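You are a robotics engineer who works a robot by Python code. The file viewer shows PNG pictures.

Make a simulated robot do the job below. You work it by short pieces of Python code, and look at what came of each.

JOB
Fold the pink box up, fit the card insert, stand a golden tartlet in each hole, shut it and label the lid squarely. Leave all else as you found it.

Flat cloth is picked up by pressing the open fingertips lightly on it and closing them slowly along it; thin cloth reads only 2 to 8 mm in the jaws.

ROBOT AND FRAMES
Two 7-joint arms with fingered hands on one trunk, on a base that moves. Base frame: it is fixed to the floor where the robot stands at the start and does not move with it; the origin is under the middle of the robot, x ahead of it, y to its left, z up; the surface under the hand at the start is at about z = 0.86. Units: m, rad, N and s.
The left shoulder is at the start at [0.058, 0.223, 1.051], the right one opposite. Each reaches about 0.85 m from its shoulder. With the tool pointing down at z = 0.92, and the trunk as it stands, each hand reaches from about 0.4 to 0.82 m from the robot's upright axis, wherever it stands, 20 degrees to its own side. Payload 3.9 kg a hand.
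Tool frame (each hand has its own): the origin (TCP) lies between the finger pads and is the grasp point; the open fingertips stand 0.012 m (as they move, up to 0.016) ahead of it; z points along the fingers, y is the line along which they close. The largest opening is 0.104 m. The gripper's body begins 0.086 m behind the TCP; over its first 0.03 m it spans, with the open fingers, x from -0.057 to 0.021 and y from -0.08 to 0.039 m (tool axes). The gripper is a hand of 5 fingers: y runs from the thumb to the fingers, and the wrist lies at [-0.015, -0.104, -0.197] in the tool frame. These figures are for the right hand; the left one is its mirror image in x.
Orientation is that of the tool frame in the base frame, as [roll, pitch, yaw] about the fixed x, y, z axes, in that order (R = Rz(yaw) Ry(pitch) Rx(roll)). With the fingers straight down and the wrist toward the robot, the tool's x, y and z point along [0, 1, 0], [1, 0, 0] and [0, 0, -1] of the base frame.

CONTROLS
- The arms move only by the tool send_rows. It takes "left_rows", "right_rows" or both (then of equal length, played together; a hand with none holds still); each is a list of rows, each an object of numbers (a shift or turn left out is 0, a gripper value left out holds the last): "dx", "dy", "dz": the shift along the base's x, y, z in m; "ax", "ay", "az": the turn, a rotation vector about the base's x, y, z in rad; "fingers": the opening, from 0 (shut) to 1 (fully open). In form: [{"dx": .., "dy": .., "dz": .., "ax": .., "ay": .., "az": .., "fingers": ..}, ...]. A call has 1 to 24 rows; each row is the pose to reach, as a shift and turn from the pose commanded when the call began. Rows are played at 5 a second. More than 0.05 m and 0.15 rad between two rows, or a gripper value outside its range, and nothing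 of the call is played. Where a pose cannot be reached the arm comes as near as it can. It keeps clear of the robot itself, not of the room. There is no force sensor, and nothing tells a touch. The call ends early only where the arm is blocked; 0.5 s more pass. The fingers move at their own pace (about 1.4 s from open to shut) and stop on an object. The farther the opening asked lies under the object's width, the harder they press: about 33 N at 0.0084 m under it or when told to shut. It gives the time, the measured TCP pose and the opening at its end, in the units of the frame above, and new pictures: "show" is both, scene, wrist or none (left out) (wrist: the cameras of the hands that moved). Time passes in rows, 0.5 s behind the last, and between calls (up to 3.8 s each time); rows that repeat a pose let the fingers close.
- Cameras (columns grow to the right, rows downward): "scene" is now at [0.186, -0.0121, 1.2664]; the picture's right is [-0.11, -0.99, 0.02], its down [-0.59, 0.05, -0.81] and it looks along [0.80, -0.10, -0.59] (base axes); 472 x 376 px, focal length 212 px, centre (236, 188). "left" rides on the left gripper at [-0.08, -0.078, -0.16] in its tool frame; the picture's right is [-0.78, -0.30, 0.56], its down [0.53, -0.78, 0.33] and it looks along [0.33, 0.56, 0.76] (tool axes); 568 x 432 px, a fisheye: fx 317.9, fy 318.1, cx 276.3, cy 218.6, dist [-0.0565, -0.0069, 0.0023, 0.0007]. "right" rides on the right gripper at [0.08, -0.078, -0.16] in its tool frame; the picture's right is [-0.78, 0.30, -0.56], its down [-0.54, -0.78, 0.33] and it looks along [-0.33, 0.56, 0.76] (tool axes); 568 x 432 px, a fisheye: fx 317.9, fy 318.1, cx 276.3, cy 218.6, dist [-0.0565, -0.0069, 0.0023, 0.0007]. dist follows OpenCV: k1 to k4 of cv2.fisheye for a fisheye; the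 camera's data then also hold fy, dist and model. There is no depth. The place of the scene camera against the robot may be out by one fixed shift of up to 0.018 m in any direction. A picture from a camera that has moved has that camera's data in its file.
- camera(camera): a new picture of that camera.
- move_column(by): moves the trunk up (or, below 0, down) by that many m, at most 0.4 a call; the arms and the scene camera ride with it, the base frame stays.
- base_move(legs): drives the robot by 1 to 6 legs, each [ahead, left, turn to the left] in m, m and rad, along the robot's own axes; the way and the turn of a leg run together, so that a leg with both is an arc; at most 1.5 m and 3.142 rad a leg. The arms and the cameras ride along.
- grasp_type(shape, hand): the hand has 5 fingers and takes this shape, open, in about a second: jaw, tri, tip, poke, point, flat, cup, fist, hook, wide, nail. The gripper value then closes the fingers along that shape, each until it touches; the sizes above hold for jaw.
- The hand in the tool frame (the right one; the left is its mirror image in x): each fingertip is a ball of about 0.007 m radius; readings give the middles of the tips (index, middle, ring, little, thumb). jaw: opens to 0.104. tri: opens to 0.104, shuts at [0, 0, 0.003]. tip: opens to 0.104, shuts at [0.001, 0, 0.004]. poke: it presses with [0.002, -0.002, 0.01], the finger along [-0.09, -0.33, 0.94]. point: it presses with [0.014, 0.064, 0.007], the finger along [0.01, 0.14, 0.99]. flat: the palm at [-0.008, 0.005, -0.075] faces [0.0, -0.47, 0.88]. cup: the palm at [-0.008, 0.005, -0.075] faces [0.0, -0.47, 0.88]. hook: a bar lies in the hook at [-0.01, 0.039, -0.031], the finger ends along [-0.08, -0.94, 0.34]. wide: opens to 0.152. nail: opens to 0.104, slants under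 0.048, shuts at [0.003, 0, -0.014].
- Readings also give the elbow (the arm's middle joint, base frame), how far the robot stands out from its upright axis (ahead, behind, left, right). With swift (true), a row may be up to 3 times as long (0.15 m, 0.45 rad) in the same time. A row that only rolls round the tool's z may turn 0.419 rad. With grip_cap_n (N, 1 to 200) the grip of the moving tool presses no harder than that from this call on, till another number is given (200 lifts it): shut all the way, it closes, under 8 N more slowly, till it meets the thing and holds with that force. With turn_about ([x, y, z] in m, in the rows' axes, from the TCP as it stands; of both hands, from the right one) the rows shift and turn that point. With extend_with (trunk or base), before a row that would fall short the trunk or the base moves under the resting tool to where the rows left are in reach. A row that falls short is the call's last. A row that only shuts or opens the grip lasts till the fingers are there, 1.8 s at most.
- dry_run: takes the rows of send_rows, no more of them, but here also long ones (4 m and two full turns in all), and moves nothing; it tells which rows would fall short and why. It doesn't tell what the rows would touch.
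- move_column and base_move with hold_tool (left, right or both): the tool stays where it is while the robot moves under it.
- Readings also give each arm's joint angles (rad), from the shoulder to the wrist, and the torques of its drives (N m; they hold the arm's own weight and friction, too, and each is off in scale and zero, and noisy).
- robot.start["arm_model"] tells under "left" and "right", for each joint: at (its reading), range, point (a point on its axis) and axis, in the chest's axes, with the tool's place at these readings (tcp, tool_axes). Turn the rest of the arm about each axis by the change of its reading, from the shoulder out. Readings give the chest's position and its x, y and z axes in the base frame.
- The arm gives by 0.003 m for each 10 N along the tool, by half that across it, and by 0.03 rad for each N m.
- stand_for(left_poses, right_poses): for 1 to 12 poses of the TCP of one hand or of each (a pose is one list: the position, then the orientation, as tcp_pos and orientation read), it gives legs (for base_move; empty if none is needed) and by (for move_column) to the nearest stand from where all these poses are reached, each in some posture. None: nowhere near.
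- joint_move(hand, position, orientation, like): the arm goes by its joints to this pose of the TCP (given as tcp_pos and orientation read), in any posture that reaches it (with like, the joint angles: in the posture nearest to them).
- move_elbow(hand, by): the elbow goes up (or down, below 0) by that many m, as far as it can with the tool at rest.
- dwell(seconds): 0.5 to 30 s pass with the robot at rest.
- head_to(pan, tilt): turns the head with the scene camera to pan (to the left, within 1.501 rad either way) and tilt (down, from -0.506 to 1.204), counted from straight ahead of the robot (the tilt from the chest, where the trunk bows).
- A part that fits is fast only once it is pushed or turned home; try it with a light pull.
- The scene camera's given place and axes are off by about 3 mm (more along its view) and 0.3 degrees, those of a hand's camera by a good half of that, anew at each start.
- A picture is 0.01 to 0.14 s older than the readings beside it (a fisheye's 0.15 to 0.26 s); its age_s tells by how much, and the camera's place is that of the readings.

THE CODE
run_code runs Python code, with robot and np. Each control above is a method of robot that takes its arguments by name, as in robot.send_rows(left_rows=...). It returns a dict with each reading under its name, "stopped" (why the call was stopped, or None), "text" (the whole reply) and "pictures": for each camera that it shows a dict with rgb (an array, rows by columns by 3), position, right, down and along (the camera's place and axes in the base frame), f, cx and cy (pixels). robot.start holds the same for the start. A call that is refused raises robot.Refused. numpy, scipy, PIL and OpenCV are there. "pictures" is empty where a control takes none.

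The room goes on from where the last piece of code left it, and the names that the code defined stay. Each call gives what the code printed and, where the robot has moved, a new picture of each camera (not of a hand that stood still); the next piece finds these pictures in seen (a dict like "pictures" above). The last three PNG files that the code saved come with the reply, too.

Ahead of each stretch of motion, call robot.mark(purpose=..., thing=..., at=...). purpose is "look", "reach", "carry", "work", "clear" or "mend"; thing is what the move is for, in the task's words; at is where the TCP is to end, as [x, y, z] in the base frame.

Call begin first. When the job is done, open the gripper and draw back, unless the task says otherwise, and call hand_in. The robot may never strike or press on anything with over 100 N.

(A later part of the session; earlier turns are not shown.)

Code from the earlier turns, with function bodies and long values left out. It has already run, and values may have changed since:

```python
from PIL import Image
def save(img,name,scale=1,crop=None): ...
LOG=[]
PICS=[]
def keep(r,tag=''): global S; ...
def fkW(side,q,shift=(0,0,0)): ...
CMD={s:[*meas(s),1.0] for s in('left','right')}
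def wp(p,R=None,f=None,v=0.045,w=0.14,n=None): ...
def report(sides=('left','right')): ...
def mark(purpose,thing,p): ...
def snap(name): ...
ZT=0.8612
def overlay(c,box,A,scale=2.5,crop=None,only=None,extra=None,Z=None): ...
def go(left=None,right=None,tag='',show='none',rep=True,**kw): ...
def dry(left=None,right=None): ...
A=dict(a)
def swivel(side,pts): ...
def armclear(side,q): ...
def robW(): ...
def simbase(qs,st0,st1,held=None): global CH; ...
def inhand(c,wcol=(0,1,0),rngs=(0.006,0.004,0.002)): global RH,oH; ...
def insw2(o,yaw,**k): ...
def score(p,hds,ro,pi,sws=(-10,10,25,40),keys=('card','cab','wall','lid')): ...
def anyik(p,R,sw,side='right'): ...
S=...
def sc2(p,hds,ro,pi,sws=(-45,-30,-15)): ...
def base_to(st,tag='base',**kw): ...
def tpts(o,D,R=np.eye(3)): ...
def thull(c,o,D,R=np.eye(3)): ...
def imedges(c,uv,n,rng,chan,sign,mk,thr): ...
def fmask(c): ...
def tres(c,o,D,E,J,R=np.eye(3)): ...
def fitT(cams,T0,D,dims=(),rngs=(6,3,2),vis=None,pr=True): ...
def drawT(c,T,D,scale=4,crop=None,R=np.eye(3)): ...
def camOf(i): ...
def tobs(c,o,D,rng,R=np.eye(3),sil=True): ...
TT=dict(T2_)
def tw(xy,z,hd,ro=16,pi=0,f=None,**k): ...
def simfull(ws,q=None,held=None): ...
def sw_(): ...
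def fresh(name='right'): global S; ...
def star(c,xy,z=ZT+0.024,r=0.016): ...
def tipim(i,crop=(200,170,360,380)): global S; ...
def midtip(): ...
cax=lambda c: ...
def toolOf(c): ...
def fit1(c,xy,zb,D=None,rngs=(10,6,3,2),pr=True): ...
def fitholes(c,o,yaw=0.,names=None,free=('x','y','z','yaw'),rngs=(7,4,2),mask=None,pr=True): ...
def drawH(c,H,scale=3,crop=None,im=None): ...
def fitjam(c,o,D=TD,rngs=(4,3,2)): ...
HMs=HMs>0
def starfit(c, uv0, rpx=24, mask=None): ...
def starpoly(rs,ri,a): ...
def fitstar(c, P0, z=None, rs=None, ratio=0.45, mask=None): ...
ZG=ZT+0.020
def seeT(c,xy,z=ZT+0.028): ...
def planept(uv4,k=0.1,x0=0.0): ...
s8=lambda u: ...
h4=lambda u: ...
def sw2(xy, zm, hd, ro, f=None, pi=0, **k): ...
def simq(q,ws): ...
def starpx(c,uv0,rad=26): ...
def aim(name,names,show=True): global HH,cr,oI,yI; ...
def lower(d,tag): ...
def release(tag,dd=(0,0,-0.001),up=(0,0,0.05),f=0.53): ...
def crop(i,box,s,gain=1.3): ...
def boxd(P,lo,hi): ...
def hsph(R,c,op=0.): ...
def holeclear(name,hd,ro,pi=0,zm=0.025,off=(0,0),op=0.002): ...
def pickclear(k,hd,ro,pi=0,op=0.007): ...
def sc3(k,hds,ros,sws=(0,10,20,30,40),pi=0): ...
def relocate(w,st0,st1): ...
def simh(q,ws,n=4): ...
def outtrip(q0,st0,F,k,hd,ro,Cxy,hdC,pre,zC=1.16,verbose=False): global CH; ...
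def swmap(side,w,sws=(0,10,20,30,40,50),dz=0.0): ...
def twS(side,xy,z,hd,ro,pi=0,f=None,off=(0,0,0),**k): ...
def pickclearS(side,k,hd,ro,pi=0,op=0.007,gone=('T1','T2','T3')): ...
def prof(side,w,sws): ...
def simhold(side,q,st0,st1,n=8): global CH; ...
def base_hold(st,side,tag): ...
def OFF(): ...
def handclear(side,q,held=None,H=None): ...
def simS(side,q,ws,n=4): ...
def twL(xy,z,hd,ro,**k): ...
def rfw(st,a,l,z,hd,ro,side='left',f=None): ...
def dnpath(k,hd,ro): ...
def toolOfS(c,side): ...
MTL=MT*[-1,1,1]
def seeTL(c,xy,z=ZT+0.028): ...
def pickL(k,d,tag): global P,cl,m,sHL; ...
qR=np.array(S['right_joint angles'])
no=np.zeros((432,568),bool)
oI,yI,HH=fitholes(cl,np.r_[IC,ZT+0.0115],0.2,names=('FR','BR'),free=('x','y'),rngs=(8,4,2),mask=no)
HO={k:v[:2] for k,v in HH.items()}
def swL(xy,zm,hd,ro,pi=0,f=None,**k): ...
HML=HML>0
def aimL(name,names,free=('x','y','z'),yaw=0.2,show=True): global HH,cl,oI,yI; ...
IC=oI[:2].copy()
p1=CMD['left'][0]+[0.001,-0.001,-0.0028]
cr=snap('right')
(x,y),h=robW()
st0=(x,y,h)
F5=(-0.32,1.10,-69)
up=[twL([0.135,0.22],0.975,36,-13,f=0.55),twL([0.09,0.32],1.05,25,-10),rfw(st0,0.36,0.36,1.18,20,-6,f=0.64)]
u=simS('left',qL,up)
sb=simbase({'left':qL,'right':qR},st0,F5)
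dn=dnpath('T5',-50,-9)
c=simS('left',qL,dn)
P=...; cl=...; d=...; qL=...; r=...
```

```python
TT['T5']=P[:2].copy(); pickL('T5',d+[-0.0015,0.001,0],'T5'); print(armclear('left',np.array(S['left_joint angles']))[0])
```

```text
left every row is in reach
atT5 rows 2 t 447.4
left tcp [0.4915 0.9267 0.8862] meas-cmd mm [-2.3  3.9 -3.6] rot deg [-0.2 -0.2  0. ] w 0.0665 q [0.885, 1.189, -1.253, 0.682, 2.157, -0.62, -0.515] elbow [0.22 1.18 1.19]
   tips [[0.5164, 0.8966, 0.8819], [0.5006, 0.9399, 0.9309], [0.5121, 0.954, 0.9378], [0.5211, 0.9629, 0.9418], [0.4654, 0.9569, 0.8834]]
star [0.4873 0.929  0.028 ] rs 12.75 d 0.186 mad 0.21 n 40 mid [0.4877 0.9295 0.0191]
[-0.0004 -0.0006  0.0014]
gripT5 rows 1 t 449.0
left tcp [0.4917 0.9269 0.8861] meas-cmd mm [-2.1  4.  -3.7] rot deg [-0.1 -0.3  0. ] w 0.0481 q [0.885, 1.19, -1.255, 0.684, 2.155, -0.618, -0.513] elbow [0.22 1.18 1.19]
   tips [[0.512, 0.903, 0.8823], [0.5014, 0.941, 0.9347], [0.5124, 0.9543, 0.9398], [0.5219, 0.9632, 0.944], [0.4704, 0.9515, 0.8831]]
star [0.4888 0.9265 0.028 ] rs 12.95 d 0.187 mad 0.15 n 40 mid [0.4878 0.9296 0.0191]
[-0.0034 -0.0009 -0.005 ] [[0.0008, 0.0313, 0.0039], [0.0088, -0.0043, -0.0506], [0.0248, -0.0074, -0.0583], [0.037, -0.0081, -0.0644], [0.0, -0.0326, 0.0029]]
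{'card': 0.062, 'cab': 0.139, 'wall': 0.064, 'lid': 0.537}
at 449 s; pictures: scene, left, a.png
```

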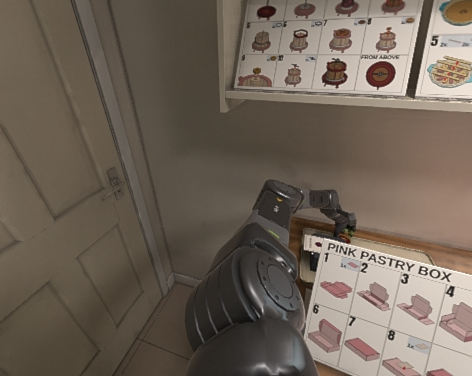

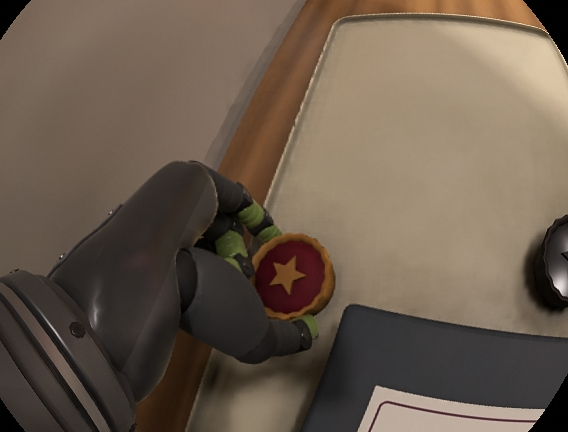

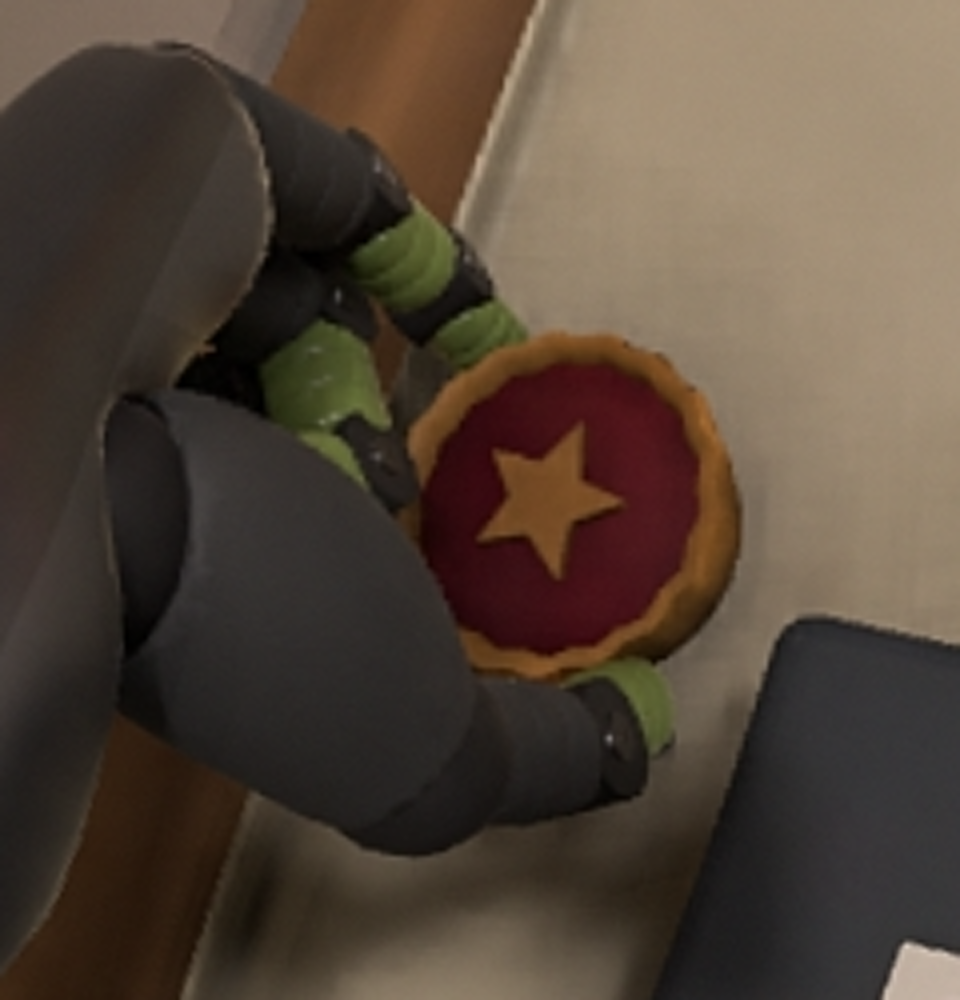

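```python
(x,y),h=robW(); st0=(x,y,h); qL=np.array(S['left_joint angles']); c0=CMD['left']; OFFL=np.array([0.001,-0.002,0.003])
PL=(-0.385,0.25,0)
up=[wp(c0[0]+[0,0,0.06],c0[1],n=2),twL([0.445,0.955],1.0,-50,-9),twL([0.345,1.02],1.078,-45,-7),twL([0.275,1.01],1.178,-42,-6),rfw(st0,0.36,0.36,1.19,18,-8)]
u=simS('left',qL,up); print(u[0].round(1),u[1:]); sb=simbase({'left':u[0],'right':qR},st0,PL); print(sb); assert dry(left=up) and min(u[1].values())>0.024
mark('carry','golden tartlet',np.r_[HO['FR'],ZT+0.028])
r=go(left=up,tag='upT5'); qL=np.array(S['left_joint angles']); assert S['left_width']>0.044
sb=simbase({'left':qL,'right':qR},st0,PL); print(sb); assert min(v for k,v in sb.items() if k!='Xmax')>0.025
r=base_to((PL[0],PL[1],PL[2]+0.5),'toPL2'); print(S['t'],r['stopped']); report(['left'])
cl=snap('left'); oI,yI,HH=fitholes(cl,np.r_[IC,ZT+0.0125],0.2,names=('FR',),free=('x','y'),rngs=(8,4,2),mask=no); save(drawH(cl,HH,2),'a.png')
```

```text
[ 1.1  1.5 -0.7  2.3  1.4 -1.5  1.1] ({'card': 0.043, 'cab': 0.03, 'wall': 0.036}, 0.25, 0.0, -0.63, -14)
{'larmcard': 0.129, 'larmcab': 0.098, 'lhandcard': 0.046, 'lhandcab': 0.144, 'Xmax': np.float64(-0.311)}
left every row is in reach
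upT5 rows 15 t 453.3
left tcp [0.1583 0.9033 1.1921] meas-cmd mm [-1.9  2.4 -1.4] rot deg [-0.2 -0.1  0.1] w 0.0477 q [1.15, 1.566, -0.717, 2.283, 1.358, -1.457, 1.068] elbow [0.21 1.28 1.28]
   tips [[0.1764, 0.88, 1.1887], [0.1681, 0.9169, 1.2461], [0.181, 0.9286, 1.2498], [0.1891, 0.9388, 1.2539], [0.1371, 0.9281, 1.1891]]
{'larmcard': 0.129, 'larmcab': 0.101, 'lhandcard': 0.046, 'lhandcab': 0.147, 'Xmax': np.float64(-0.311)}
robot [-0.3837  0.2582] 1.0303062783714148
458.3 None
left tcp [-0.0291  0.6243  1.1893] meas-cmd mm [-2.9 -0.9 -1.4] rot deg [ 0.  -0.2  0.1] w 0.0476 q [1.148, 1.566, -0.717, 2.283, 1.358, -1.456, 1.068] elbow [-0.37  0.81  1.28]
   tips [[-0.0009, 0.633, 1.1859], [-0.0385, 0.6384, 1.2433], [-0.0449, 0.6546, 1.247], [-0.0515, 0.6658, 1.251], [-0.0598, 0.6133, 1.1863]]
Traceback (most recent call last):
  File "code273", line 9, in <module>
    cl=snap('left'); oI,yI,HH=fitholes(cl,np.r_[IC,ZT+0.0125],0.2,names=('FR',),free=('x','y'),rngs=(8,4,2),mask=no); save(drawH(cl,HH,2),'a.png')
                              ~~~~~~~~^^^^^^^^^^^^^^^^^^^^^^^^^^^^^^^^^^^^^^^^^^^^^^^^^^^^^^^^^^^^^^^^^^^^^^^^^^^^^^
  File "code210", line 16, in fitholes
    so=least_squares(f,np.zeros(len(free)),x_scale=0.001,loss='cauchy',f_scale=0.4); o,yaw=un(so.x)
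  File "code210", line 15, in f
    oo,yy=un(x); return np.concatenate([np.linalg.norm(((pos+d*((oo[2]-pos[2])/d[:,2])[:,None]-oo)@rv([0,0,1],yy)-HC[n])[:,:2],axis=1)-INS['r'] for n,d,_ in ob])*1000
                        ~~~~~~~~~~~~~~^^^^^^^^^^^^^^^^^^^^^^^^^^^^^^^^^^^^^^^^^^^^^^^^^^^^^^^^^^^^^^^^^^^^^^^^^^^^^^^^^^^^^^^^^^^^^^^^^^^^^^^^^^^^^^^^^^^^^^^^^^^
ValueError: need at least one array to concatenate
at 458 s; pictures: scene, right, left
```

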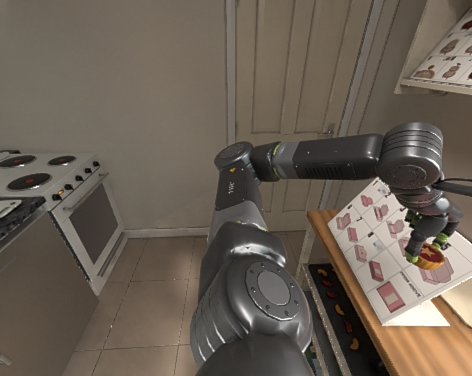

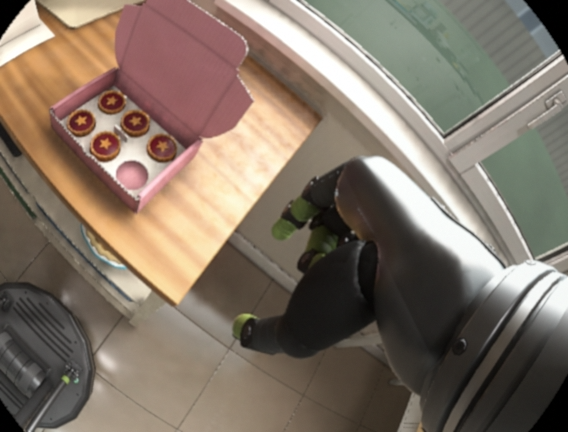

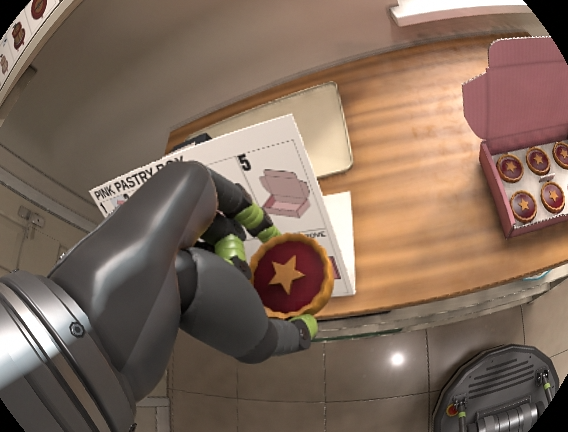

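```python
cr=snap('right'); oIr,_,HHr=fitholes(cr,np.r_[IC,ZT+0.0125],0.2,names=('FR',),free=('x','y'),rngs=(8,4,2),mask=no)
i_=[i for i in range(len(PICS)) if PICS[i][1]=='right' and abs(PICS[i][3]['t']-399.8)<0.2][0]; c_=camOf(i_)
o_,y_,H_=fitholes(c_,[0.1453,0.2586,ZT+0.0115],0.2,names=('FR','BR'),free=('x','y'),rngs=(8,4,2),mask=HMs)
SO={}
for n in('FM','FL'):
    P,r_,m_,_=fitstar(c_,H_[n]+[0,0,0.0125],z=H_[n][2]+0.0125,mask=HMs); SO[n]=P-H_[n]; print(n,(SO[n]*1000).round(1),round(m_,2))
print([(hd,ro,holeclear('FL',-hd,-ro,pi)) for hd in(-42,-45) for ro in(-9,-14) for pi in(0,)])
sHL=np.array([-0.0034,-0.0012,-0.0045])
ws=[twL([0.07,0.36],1.04,-5,-9),twL([0.10,0.22],0.965,-35,-12),swL(HO['FR']+[0.002,0.002],ZT+0.078,-43,-13),swL(HO['FR']+[0.002,0.002],ZT+0.058,-43,-13),swL(HO['FR'],ZT+0.025,-43,-13)]
c=simS('left',np.array(S['left_joint angles']),ws); print(c[0].round(1),c[1:]); assert dry(left=ws)
r=go(left=ws[:-1],tag='hovFR'); d=aimL('FR',('FR',),free=('x','y')); print(d)
P,r_,m_,_=fitstar(cl,HH['FM']+[0,0,0.0125],z=HH['FM'][2]+0.0125,mask=HML); print('FM star says',(P-SO['FM']-HH['FM']).round(4),m_)
```

```text
insert [0.1431 0.2586 0.0125] yaw 0.2 {'FR': 48} mad 0.81
insert [0.1449 0.2557 0.0115] yaw 0.2 {'FR': 36, 'BR': 12} mad 0.32
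FM [ 2.   1.5 12.5] 0.15
FL [ 0.4  0.9 12.5] 0.13
[(-42, -9, {'L': (0.0015, 3), 'F': (0.0005, 9)}), (-42, -14, {'L': (0.0034, 3), 'F': (0.0018, 9)}), (-45, -9, {'L': (-0.0003, 3), 'F': (0.0021, 9)}), (-45, -14, {'L': (0.0015, 3), 'F': (0.0035, 9)})]
[ 1.   0.2 -1.3  1.3  1.  -0.9  0.3] ({'lid': 0.046}, 0.2, 0.0, -0.88, -27)
left every row is in reach
hovFR rows 15 t 462.3
left tcp [0.1094 0.1908 0.9254] meas-cmd mm [-3.1 -0.  -0.1] rot deg [ 0.1 -0.2 -0.1] w 0.0474 q [1.011, 0.269, -1.241, 1.403, 1.031, -0.942, 0.332] elbow [-0.11  0.56  1.11]
   tips [[0.1301, 0.1697, 0.922], [0.1205, 0.2087, 0.9779], [0.132, 0.2221, 0.9802], [0.139, 0.2334, 0.9832], [0.0851, 0.2126, 0.9225]]
insert [0.1474 0.2594 0.0115] yaw 0.2 {'FR': 15} mad 0.12
star px [284.9 274.4] in hand [-0.0026 -0.0007 -0.0047] to hole [ 0.0014 -0.0022 -0.0581] mid [0.106  0.1922 0.0611] above card 0.0496
[ 0.0014 -0.0022 -0.0366]
FM star says [ 0.002  -0.0038  0.    ] 0.5921814980866497
at 462 s; pictures: scene, right, left, a.png
```

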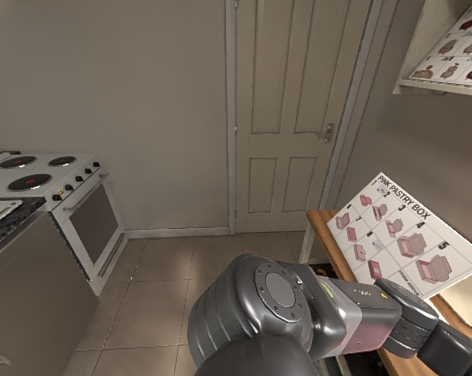

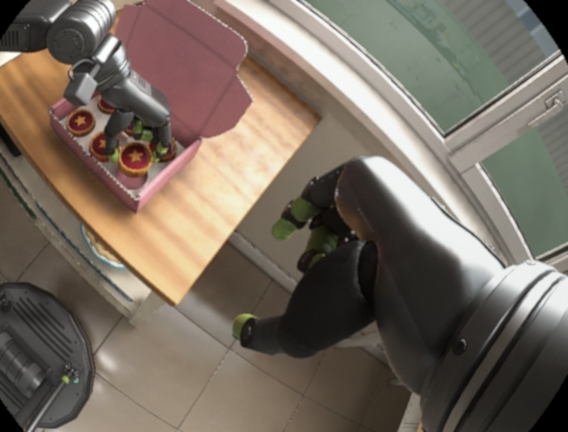

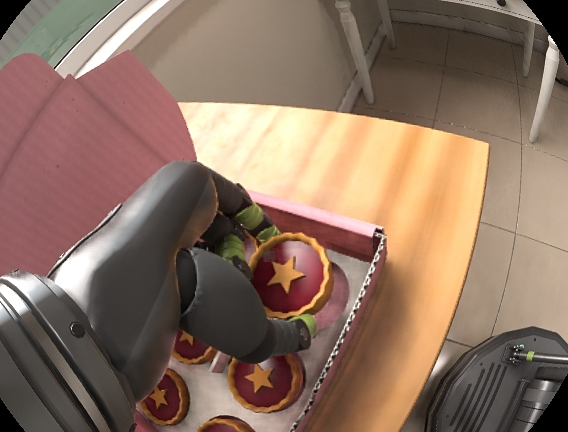

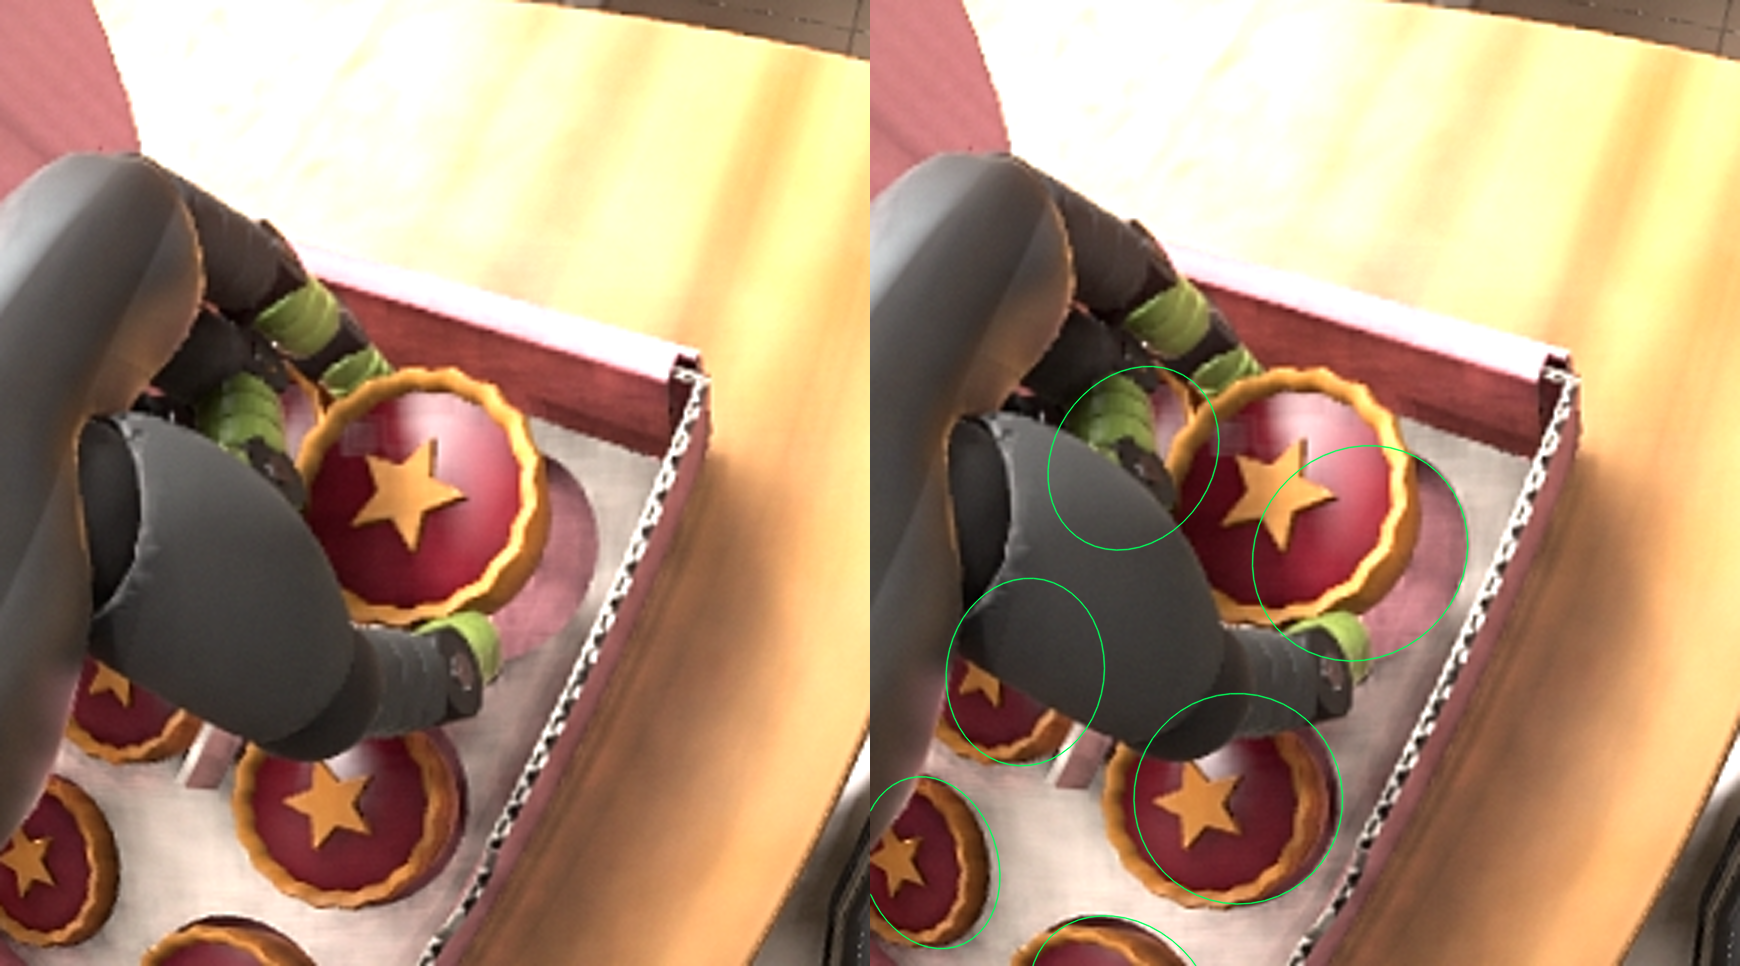

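```python
IC=oI[:2].copy(); c0=CMD['left']; d=np.array([0.001,-0.0018,-0.035])
r=go(left=[wp(c0[0]+d*[1,1,0.45],n=1),wp(c0[0]+d,n=2)],tag='inFR'); print(S['left_joint torques'],LOG[-2][1]['left_joint torques'])
cl=snap('left'); oI,yI,HH=fitholes(cl,np.r_[IC,ZT+0.0132],0.2,names=('FR',),rngs=(6,4,2),mask=HML,free=('x','y'))
p,R=toolOfS(cl,'left'); print('to hole',HH['FR']-(p+R@np.array([-0.0026,-0.0007,-0.0047])),'mid',p+R@MTL-[0,0,ZT])
save(np.hstack([drawH(cl,{},3,(150,110,440,432)),drawH(cl,HH,3,(150,110,440,432))]),'a.png')
```

```text
inFR rows 3 t 463.3
left tcp [0.1105 0.1887 0.8921] meas-cmd mm [-2.9 -0.3  1.6] rot deg [ 0.2 -0.2  0.1] w 0.0474 q [0.972, 0.244, -1.269, 1.325, 1.023, -0.869, 0.29] elbow [-0.11  0.54  1.1 ]
   tips [[0.1313, 0.1677, 0.8887], [0.1217, 0.2065, 0.9446], [0.1331, 0.22, 0.9469], [0.14, 0.2313, 0.9499], [0.0862, 0.2104, 0.8893]]
[15.81, -0.84, 6.43, 4.0, -0.15, 0.79, -0.02] [15.47, -0.02, 6.54, 4.05, -0.08, 0.7, 0.1]
insert [0.1461 0.2592 0.0132] yaw 0.2 {'FR': 6} mad 0.17
to hole [-0.0005 -0.0001 -0.0225] mid [0.1067 0.1898 0.0272]
at 463 s; pictures: scene, left, a.png
```

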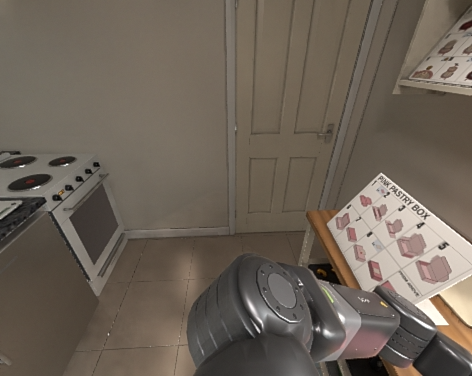

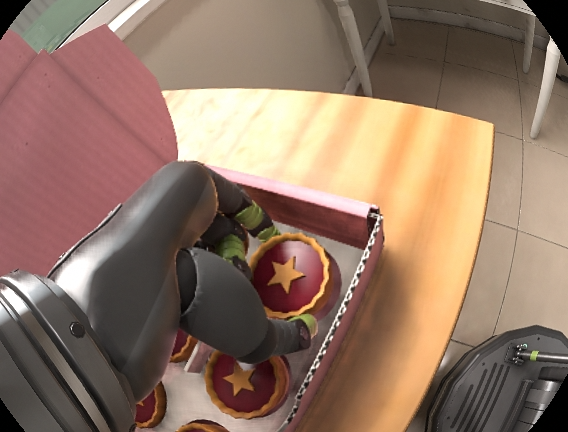

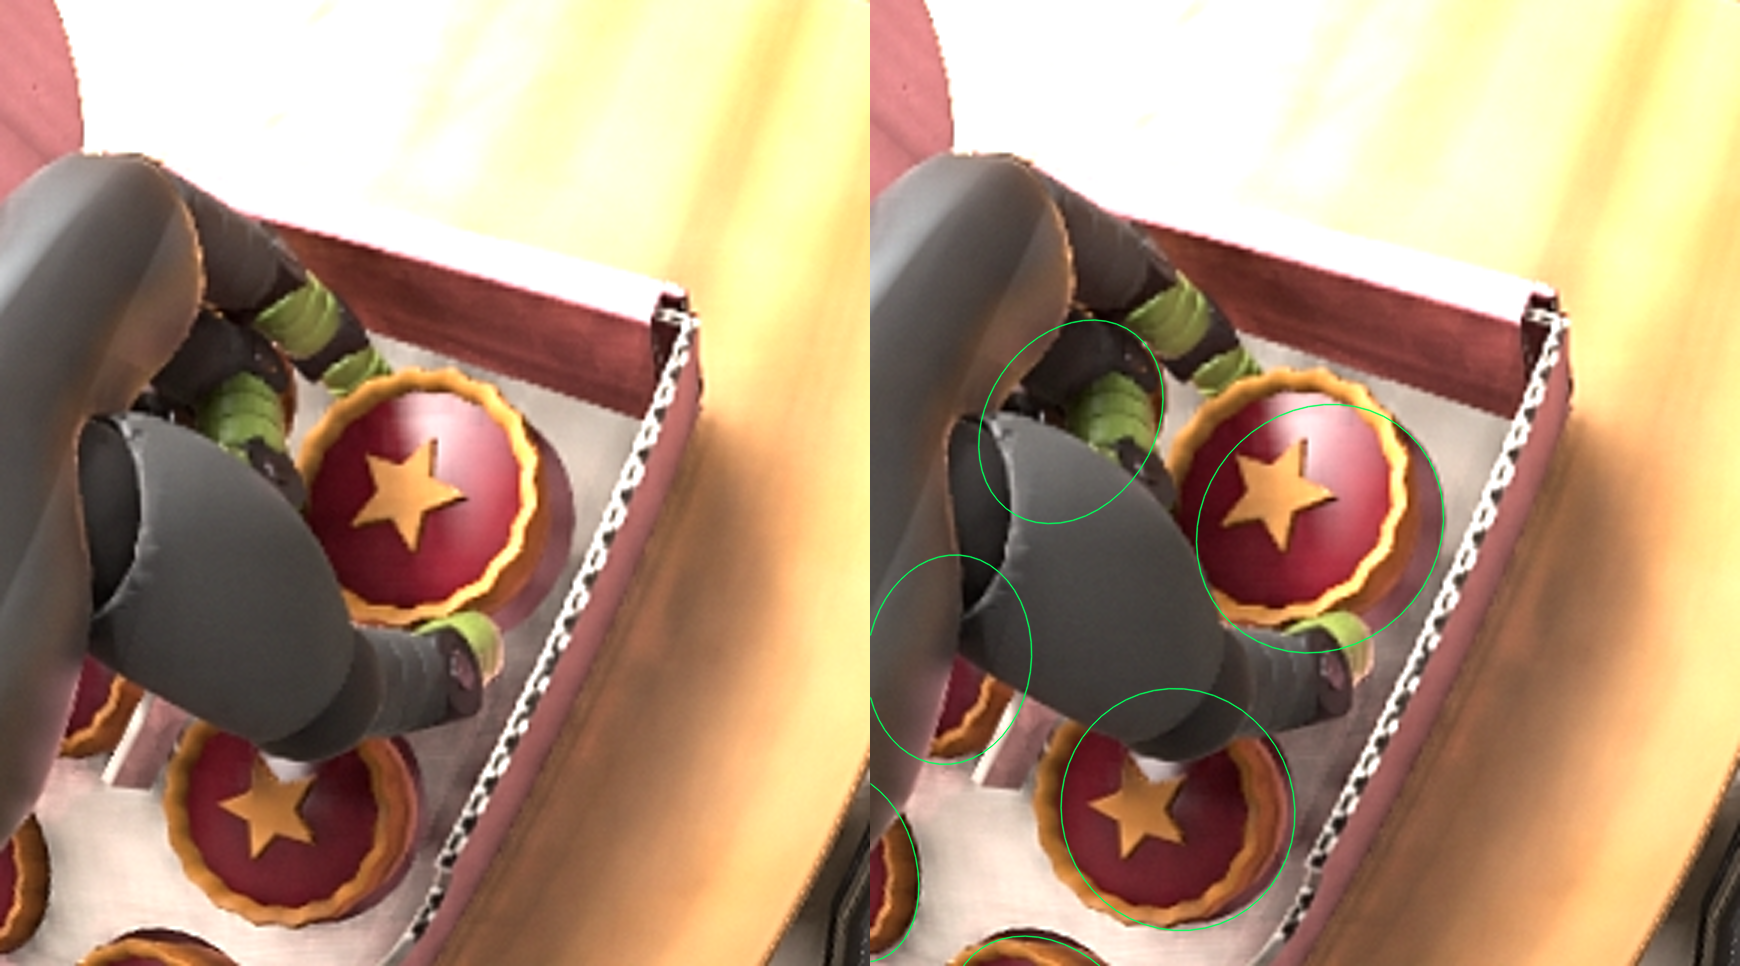

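```python
p1=CMD['left'][0]+[0,0,-0.002]
mark('clear','golden tartlet',p1+[0,0.01,0.06])
r=go(left=[wp(p1,n=1),wp(p1,f=0.515,n=1),wp(p1+[0,0,0.012],n=1),wp(p1+[0,0.003,0.055],n=1)],tag='relFR')
robot.mark(purpose='look',thing='pink box',at=[float(v) for v in S['left_tcp_pos']])
r=keep(robot.head_to(pan=0.0,tilt=0.85),'head0')
cl=snap('left'); save(cl,'a.png',3,(120,110,440,432)); cr=snap('right'); save(cr,'b.png',4,(20,0,290,230))
print(A)
```

```text
relFR rows 4 t 465.0
left tcp [0.1117 0.1926 0.9447] meas-cmd mm [-1.7  0.6  1.2] rot deg [ 0.1 -0.3  0.1] w 0.0533 q [1.037, 0.274, -1.227, 1.426, 1.044, -0.977, 0.346] elbow [-0.1   0.56  1.12]
   tips [[0.1353, 0.1686, 0.9411], [0.1222, 0.2103, 0.9897], [0.1329, 0.2244, 0.9967], [0.1385, 0.2341, 0.9985], [0.0853, 0.2165, 0.942]]
{'F': 85, 'B': 85, 'L': 0.0, 'T': 0.0, 'DL': 0.0, 'DR': 0.0, 'FL': 90, 'FR': 90, 'BL': 90, 'BR': 90, 'SL': 88, 'SL1': 90, 'SL2': 90, 'SR': 88, 'SR1': 90, 'SR2': 90}
at 467 s; pictures: scene, left, a.png, b.png
```

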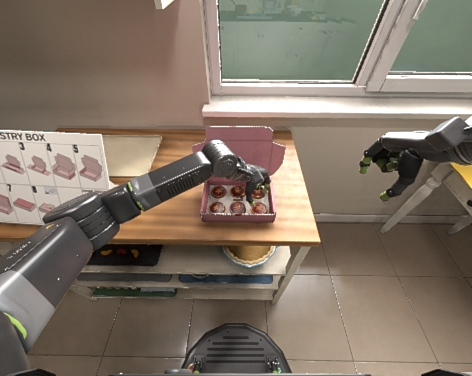

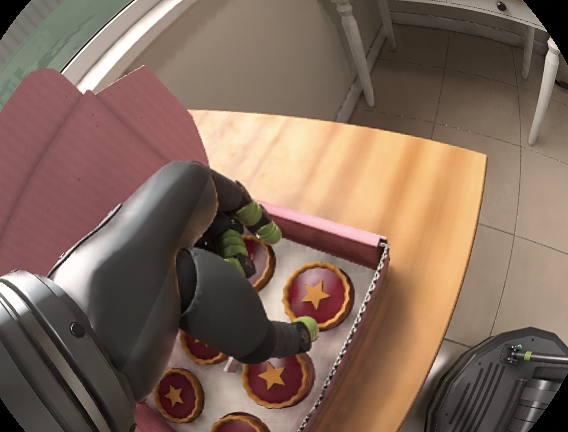

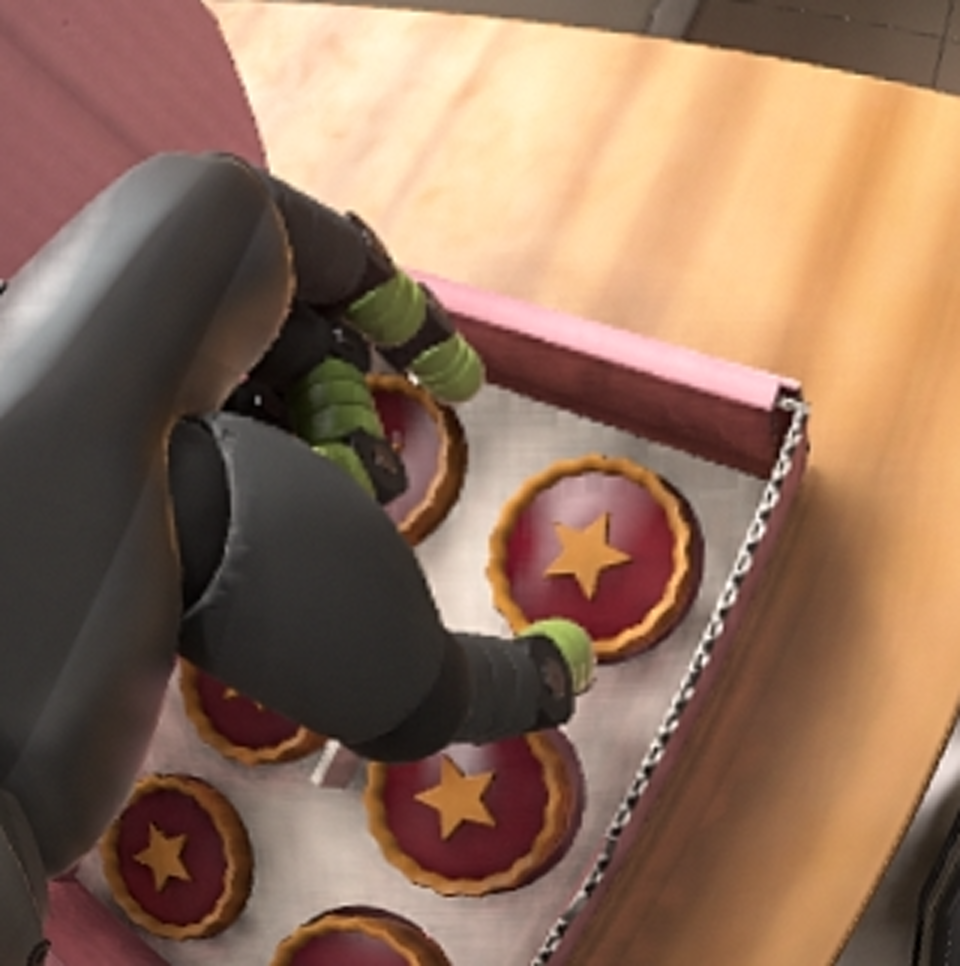

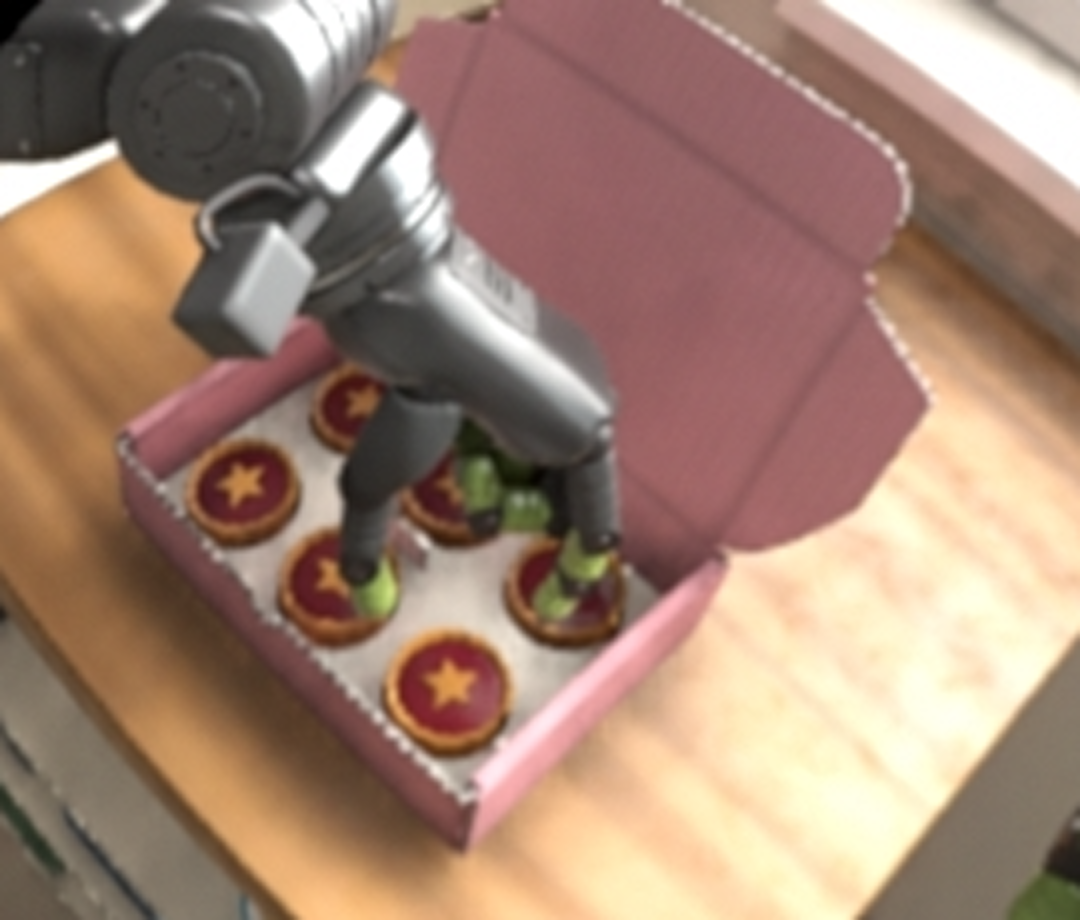

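```python
cs=snap('scene'); cl=snap('left'); cr=snap('right')
lefts=[(i,PICS[i][3]['t']) for i in range(280,len(PICS)) if PICS[i][1]=='left']; print(lefts)
iRB=[i for i,t in lefts if abs(t-432.4)<0.2][0]; iPL=[i for i,t in lefts if abs(t-425.8)<0.2][0]
BOX=[np.array([0.1455,0.2595]),0.2]
only=['L','T','DL','DR','B','F','SL1','SR1']
Image.fromarray(overlay(camOf(iRB),BOX,A,2.5,(20,0,520,432),only)).save('a.png')
Image.fromarray(overlay(camOf(iPL),BOX,A,6,(380,30,568,280),only)).save('b.png')
Image.fromarray(overlay(cr,BOX,A,5,(30,0,280,225),only)).save('c.png')
```

```text
[(291, 399.8), (294, 410.6), (295, 414.3), (296, 415.2), (297, 416.8), (299, 425.8), (301, 428.9), (302, 430.7), (303, 432.4), (307, 446.5), (308, 447.4), (309, 449.0), (311, 458.3), (313, 462.3), (314, 463.3), (316, 467.0), (319, 467.0)]
at 467 s; pictures: a.png, b.png, c.png
```

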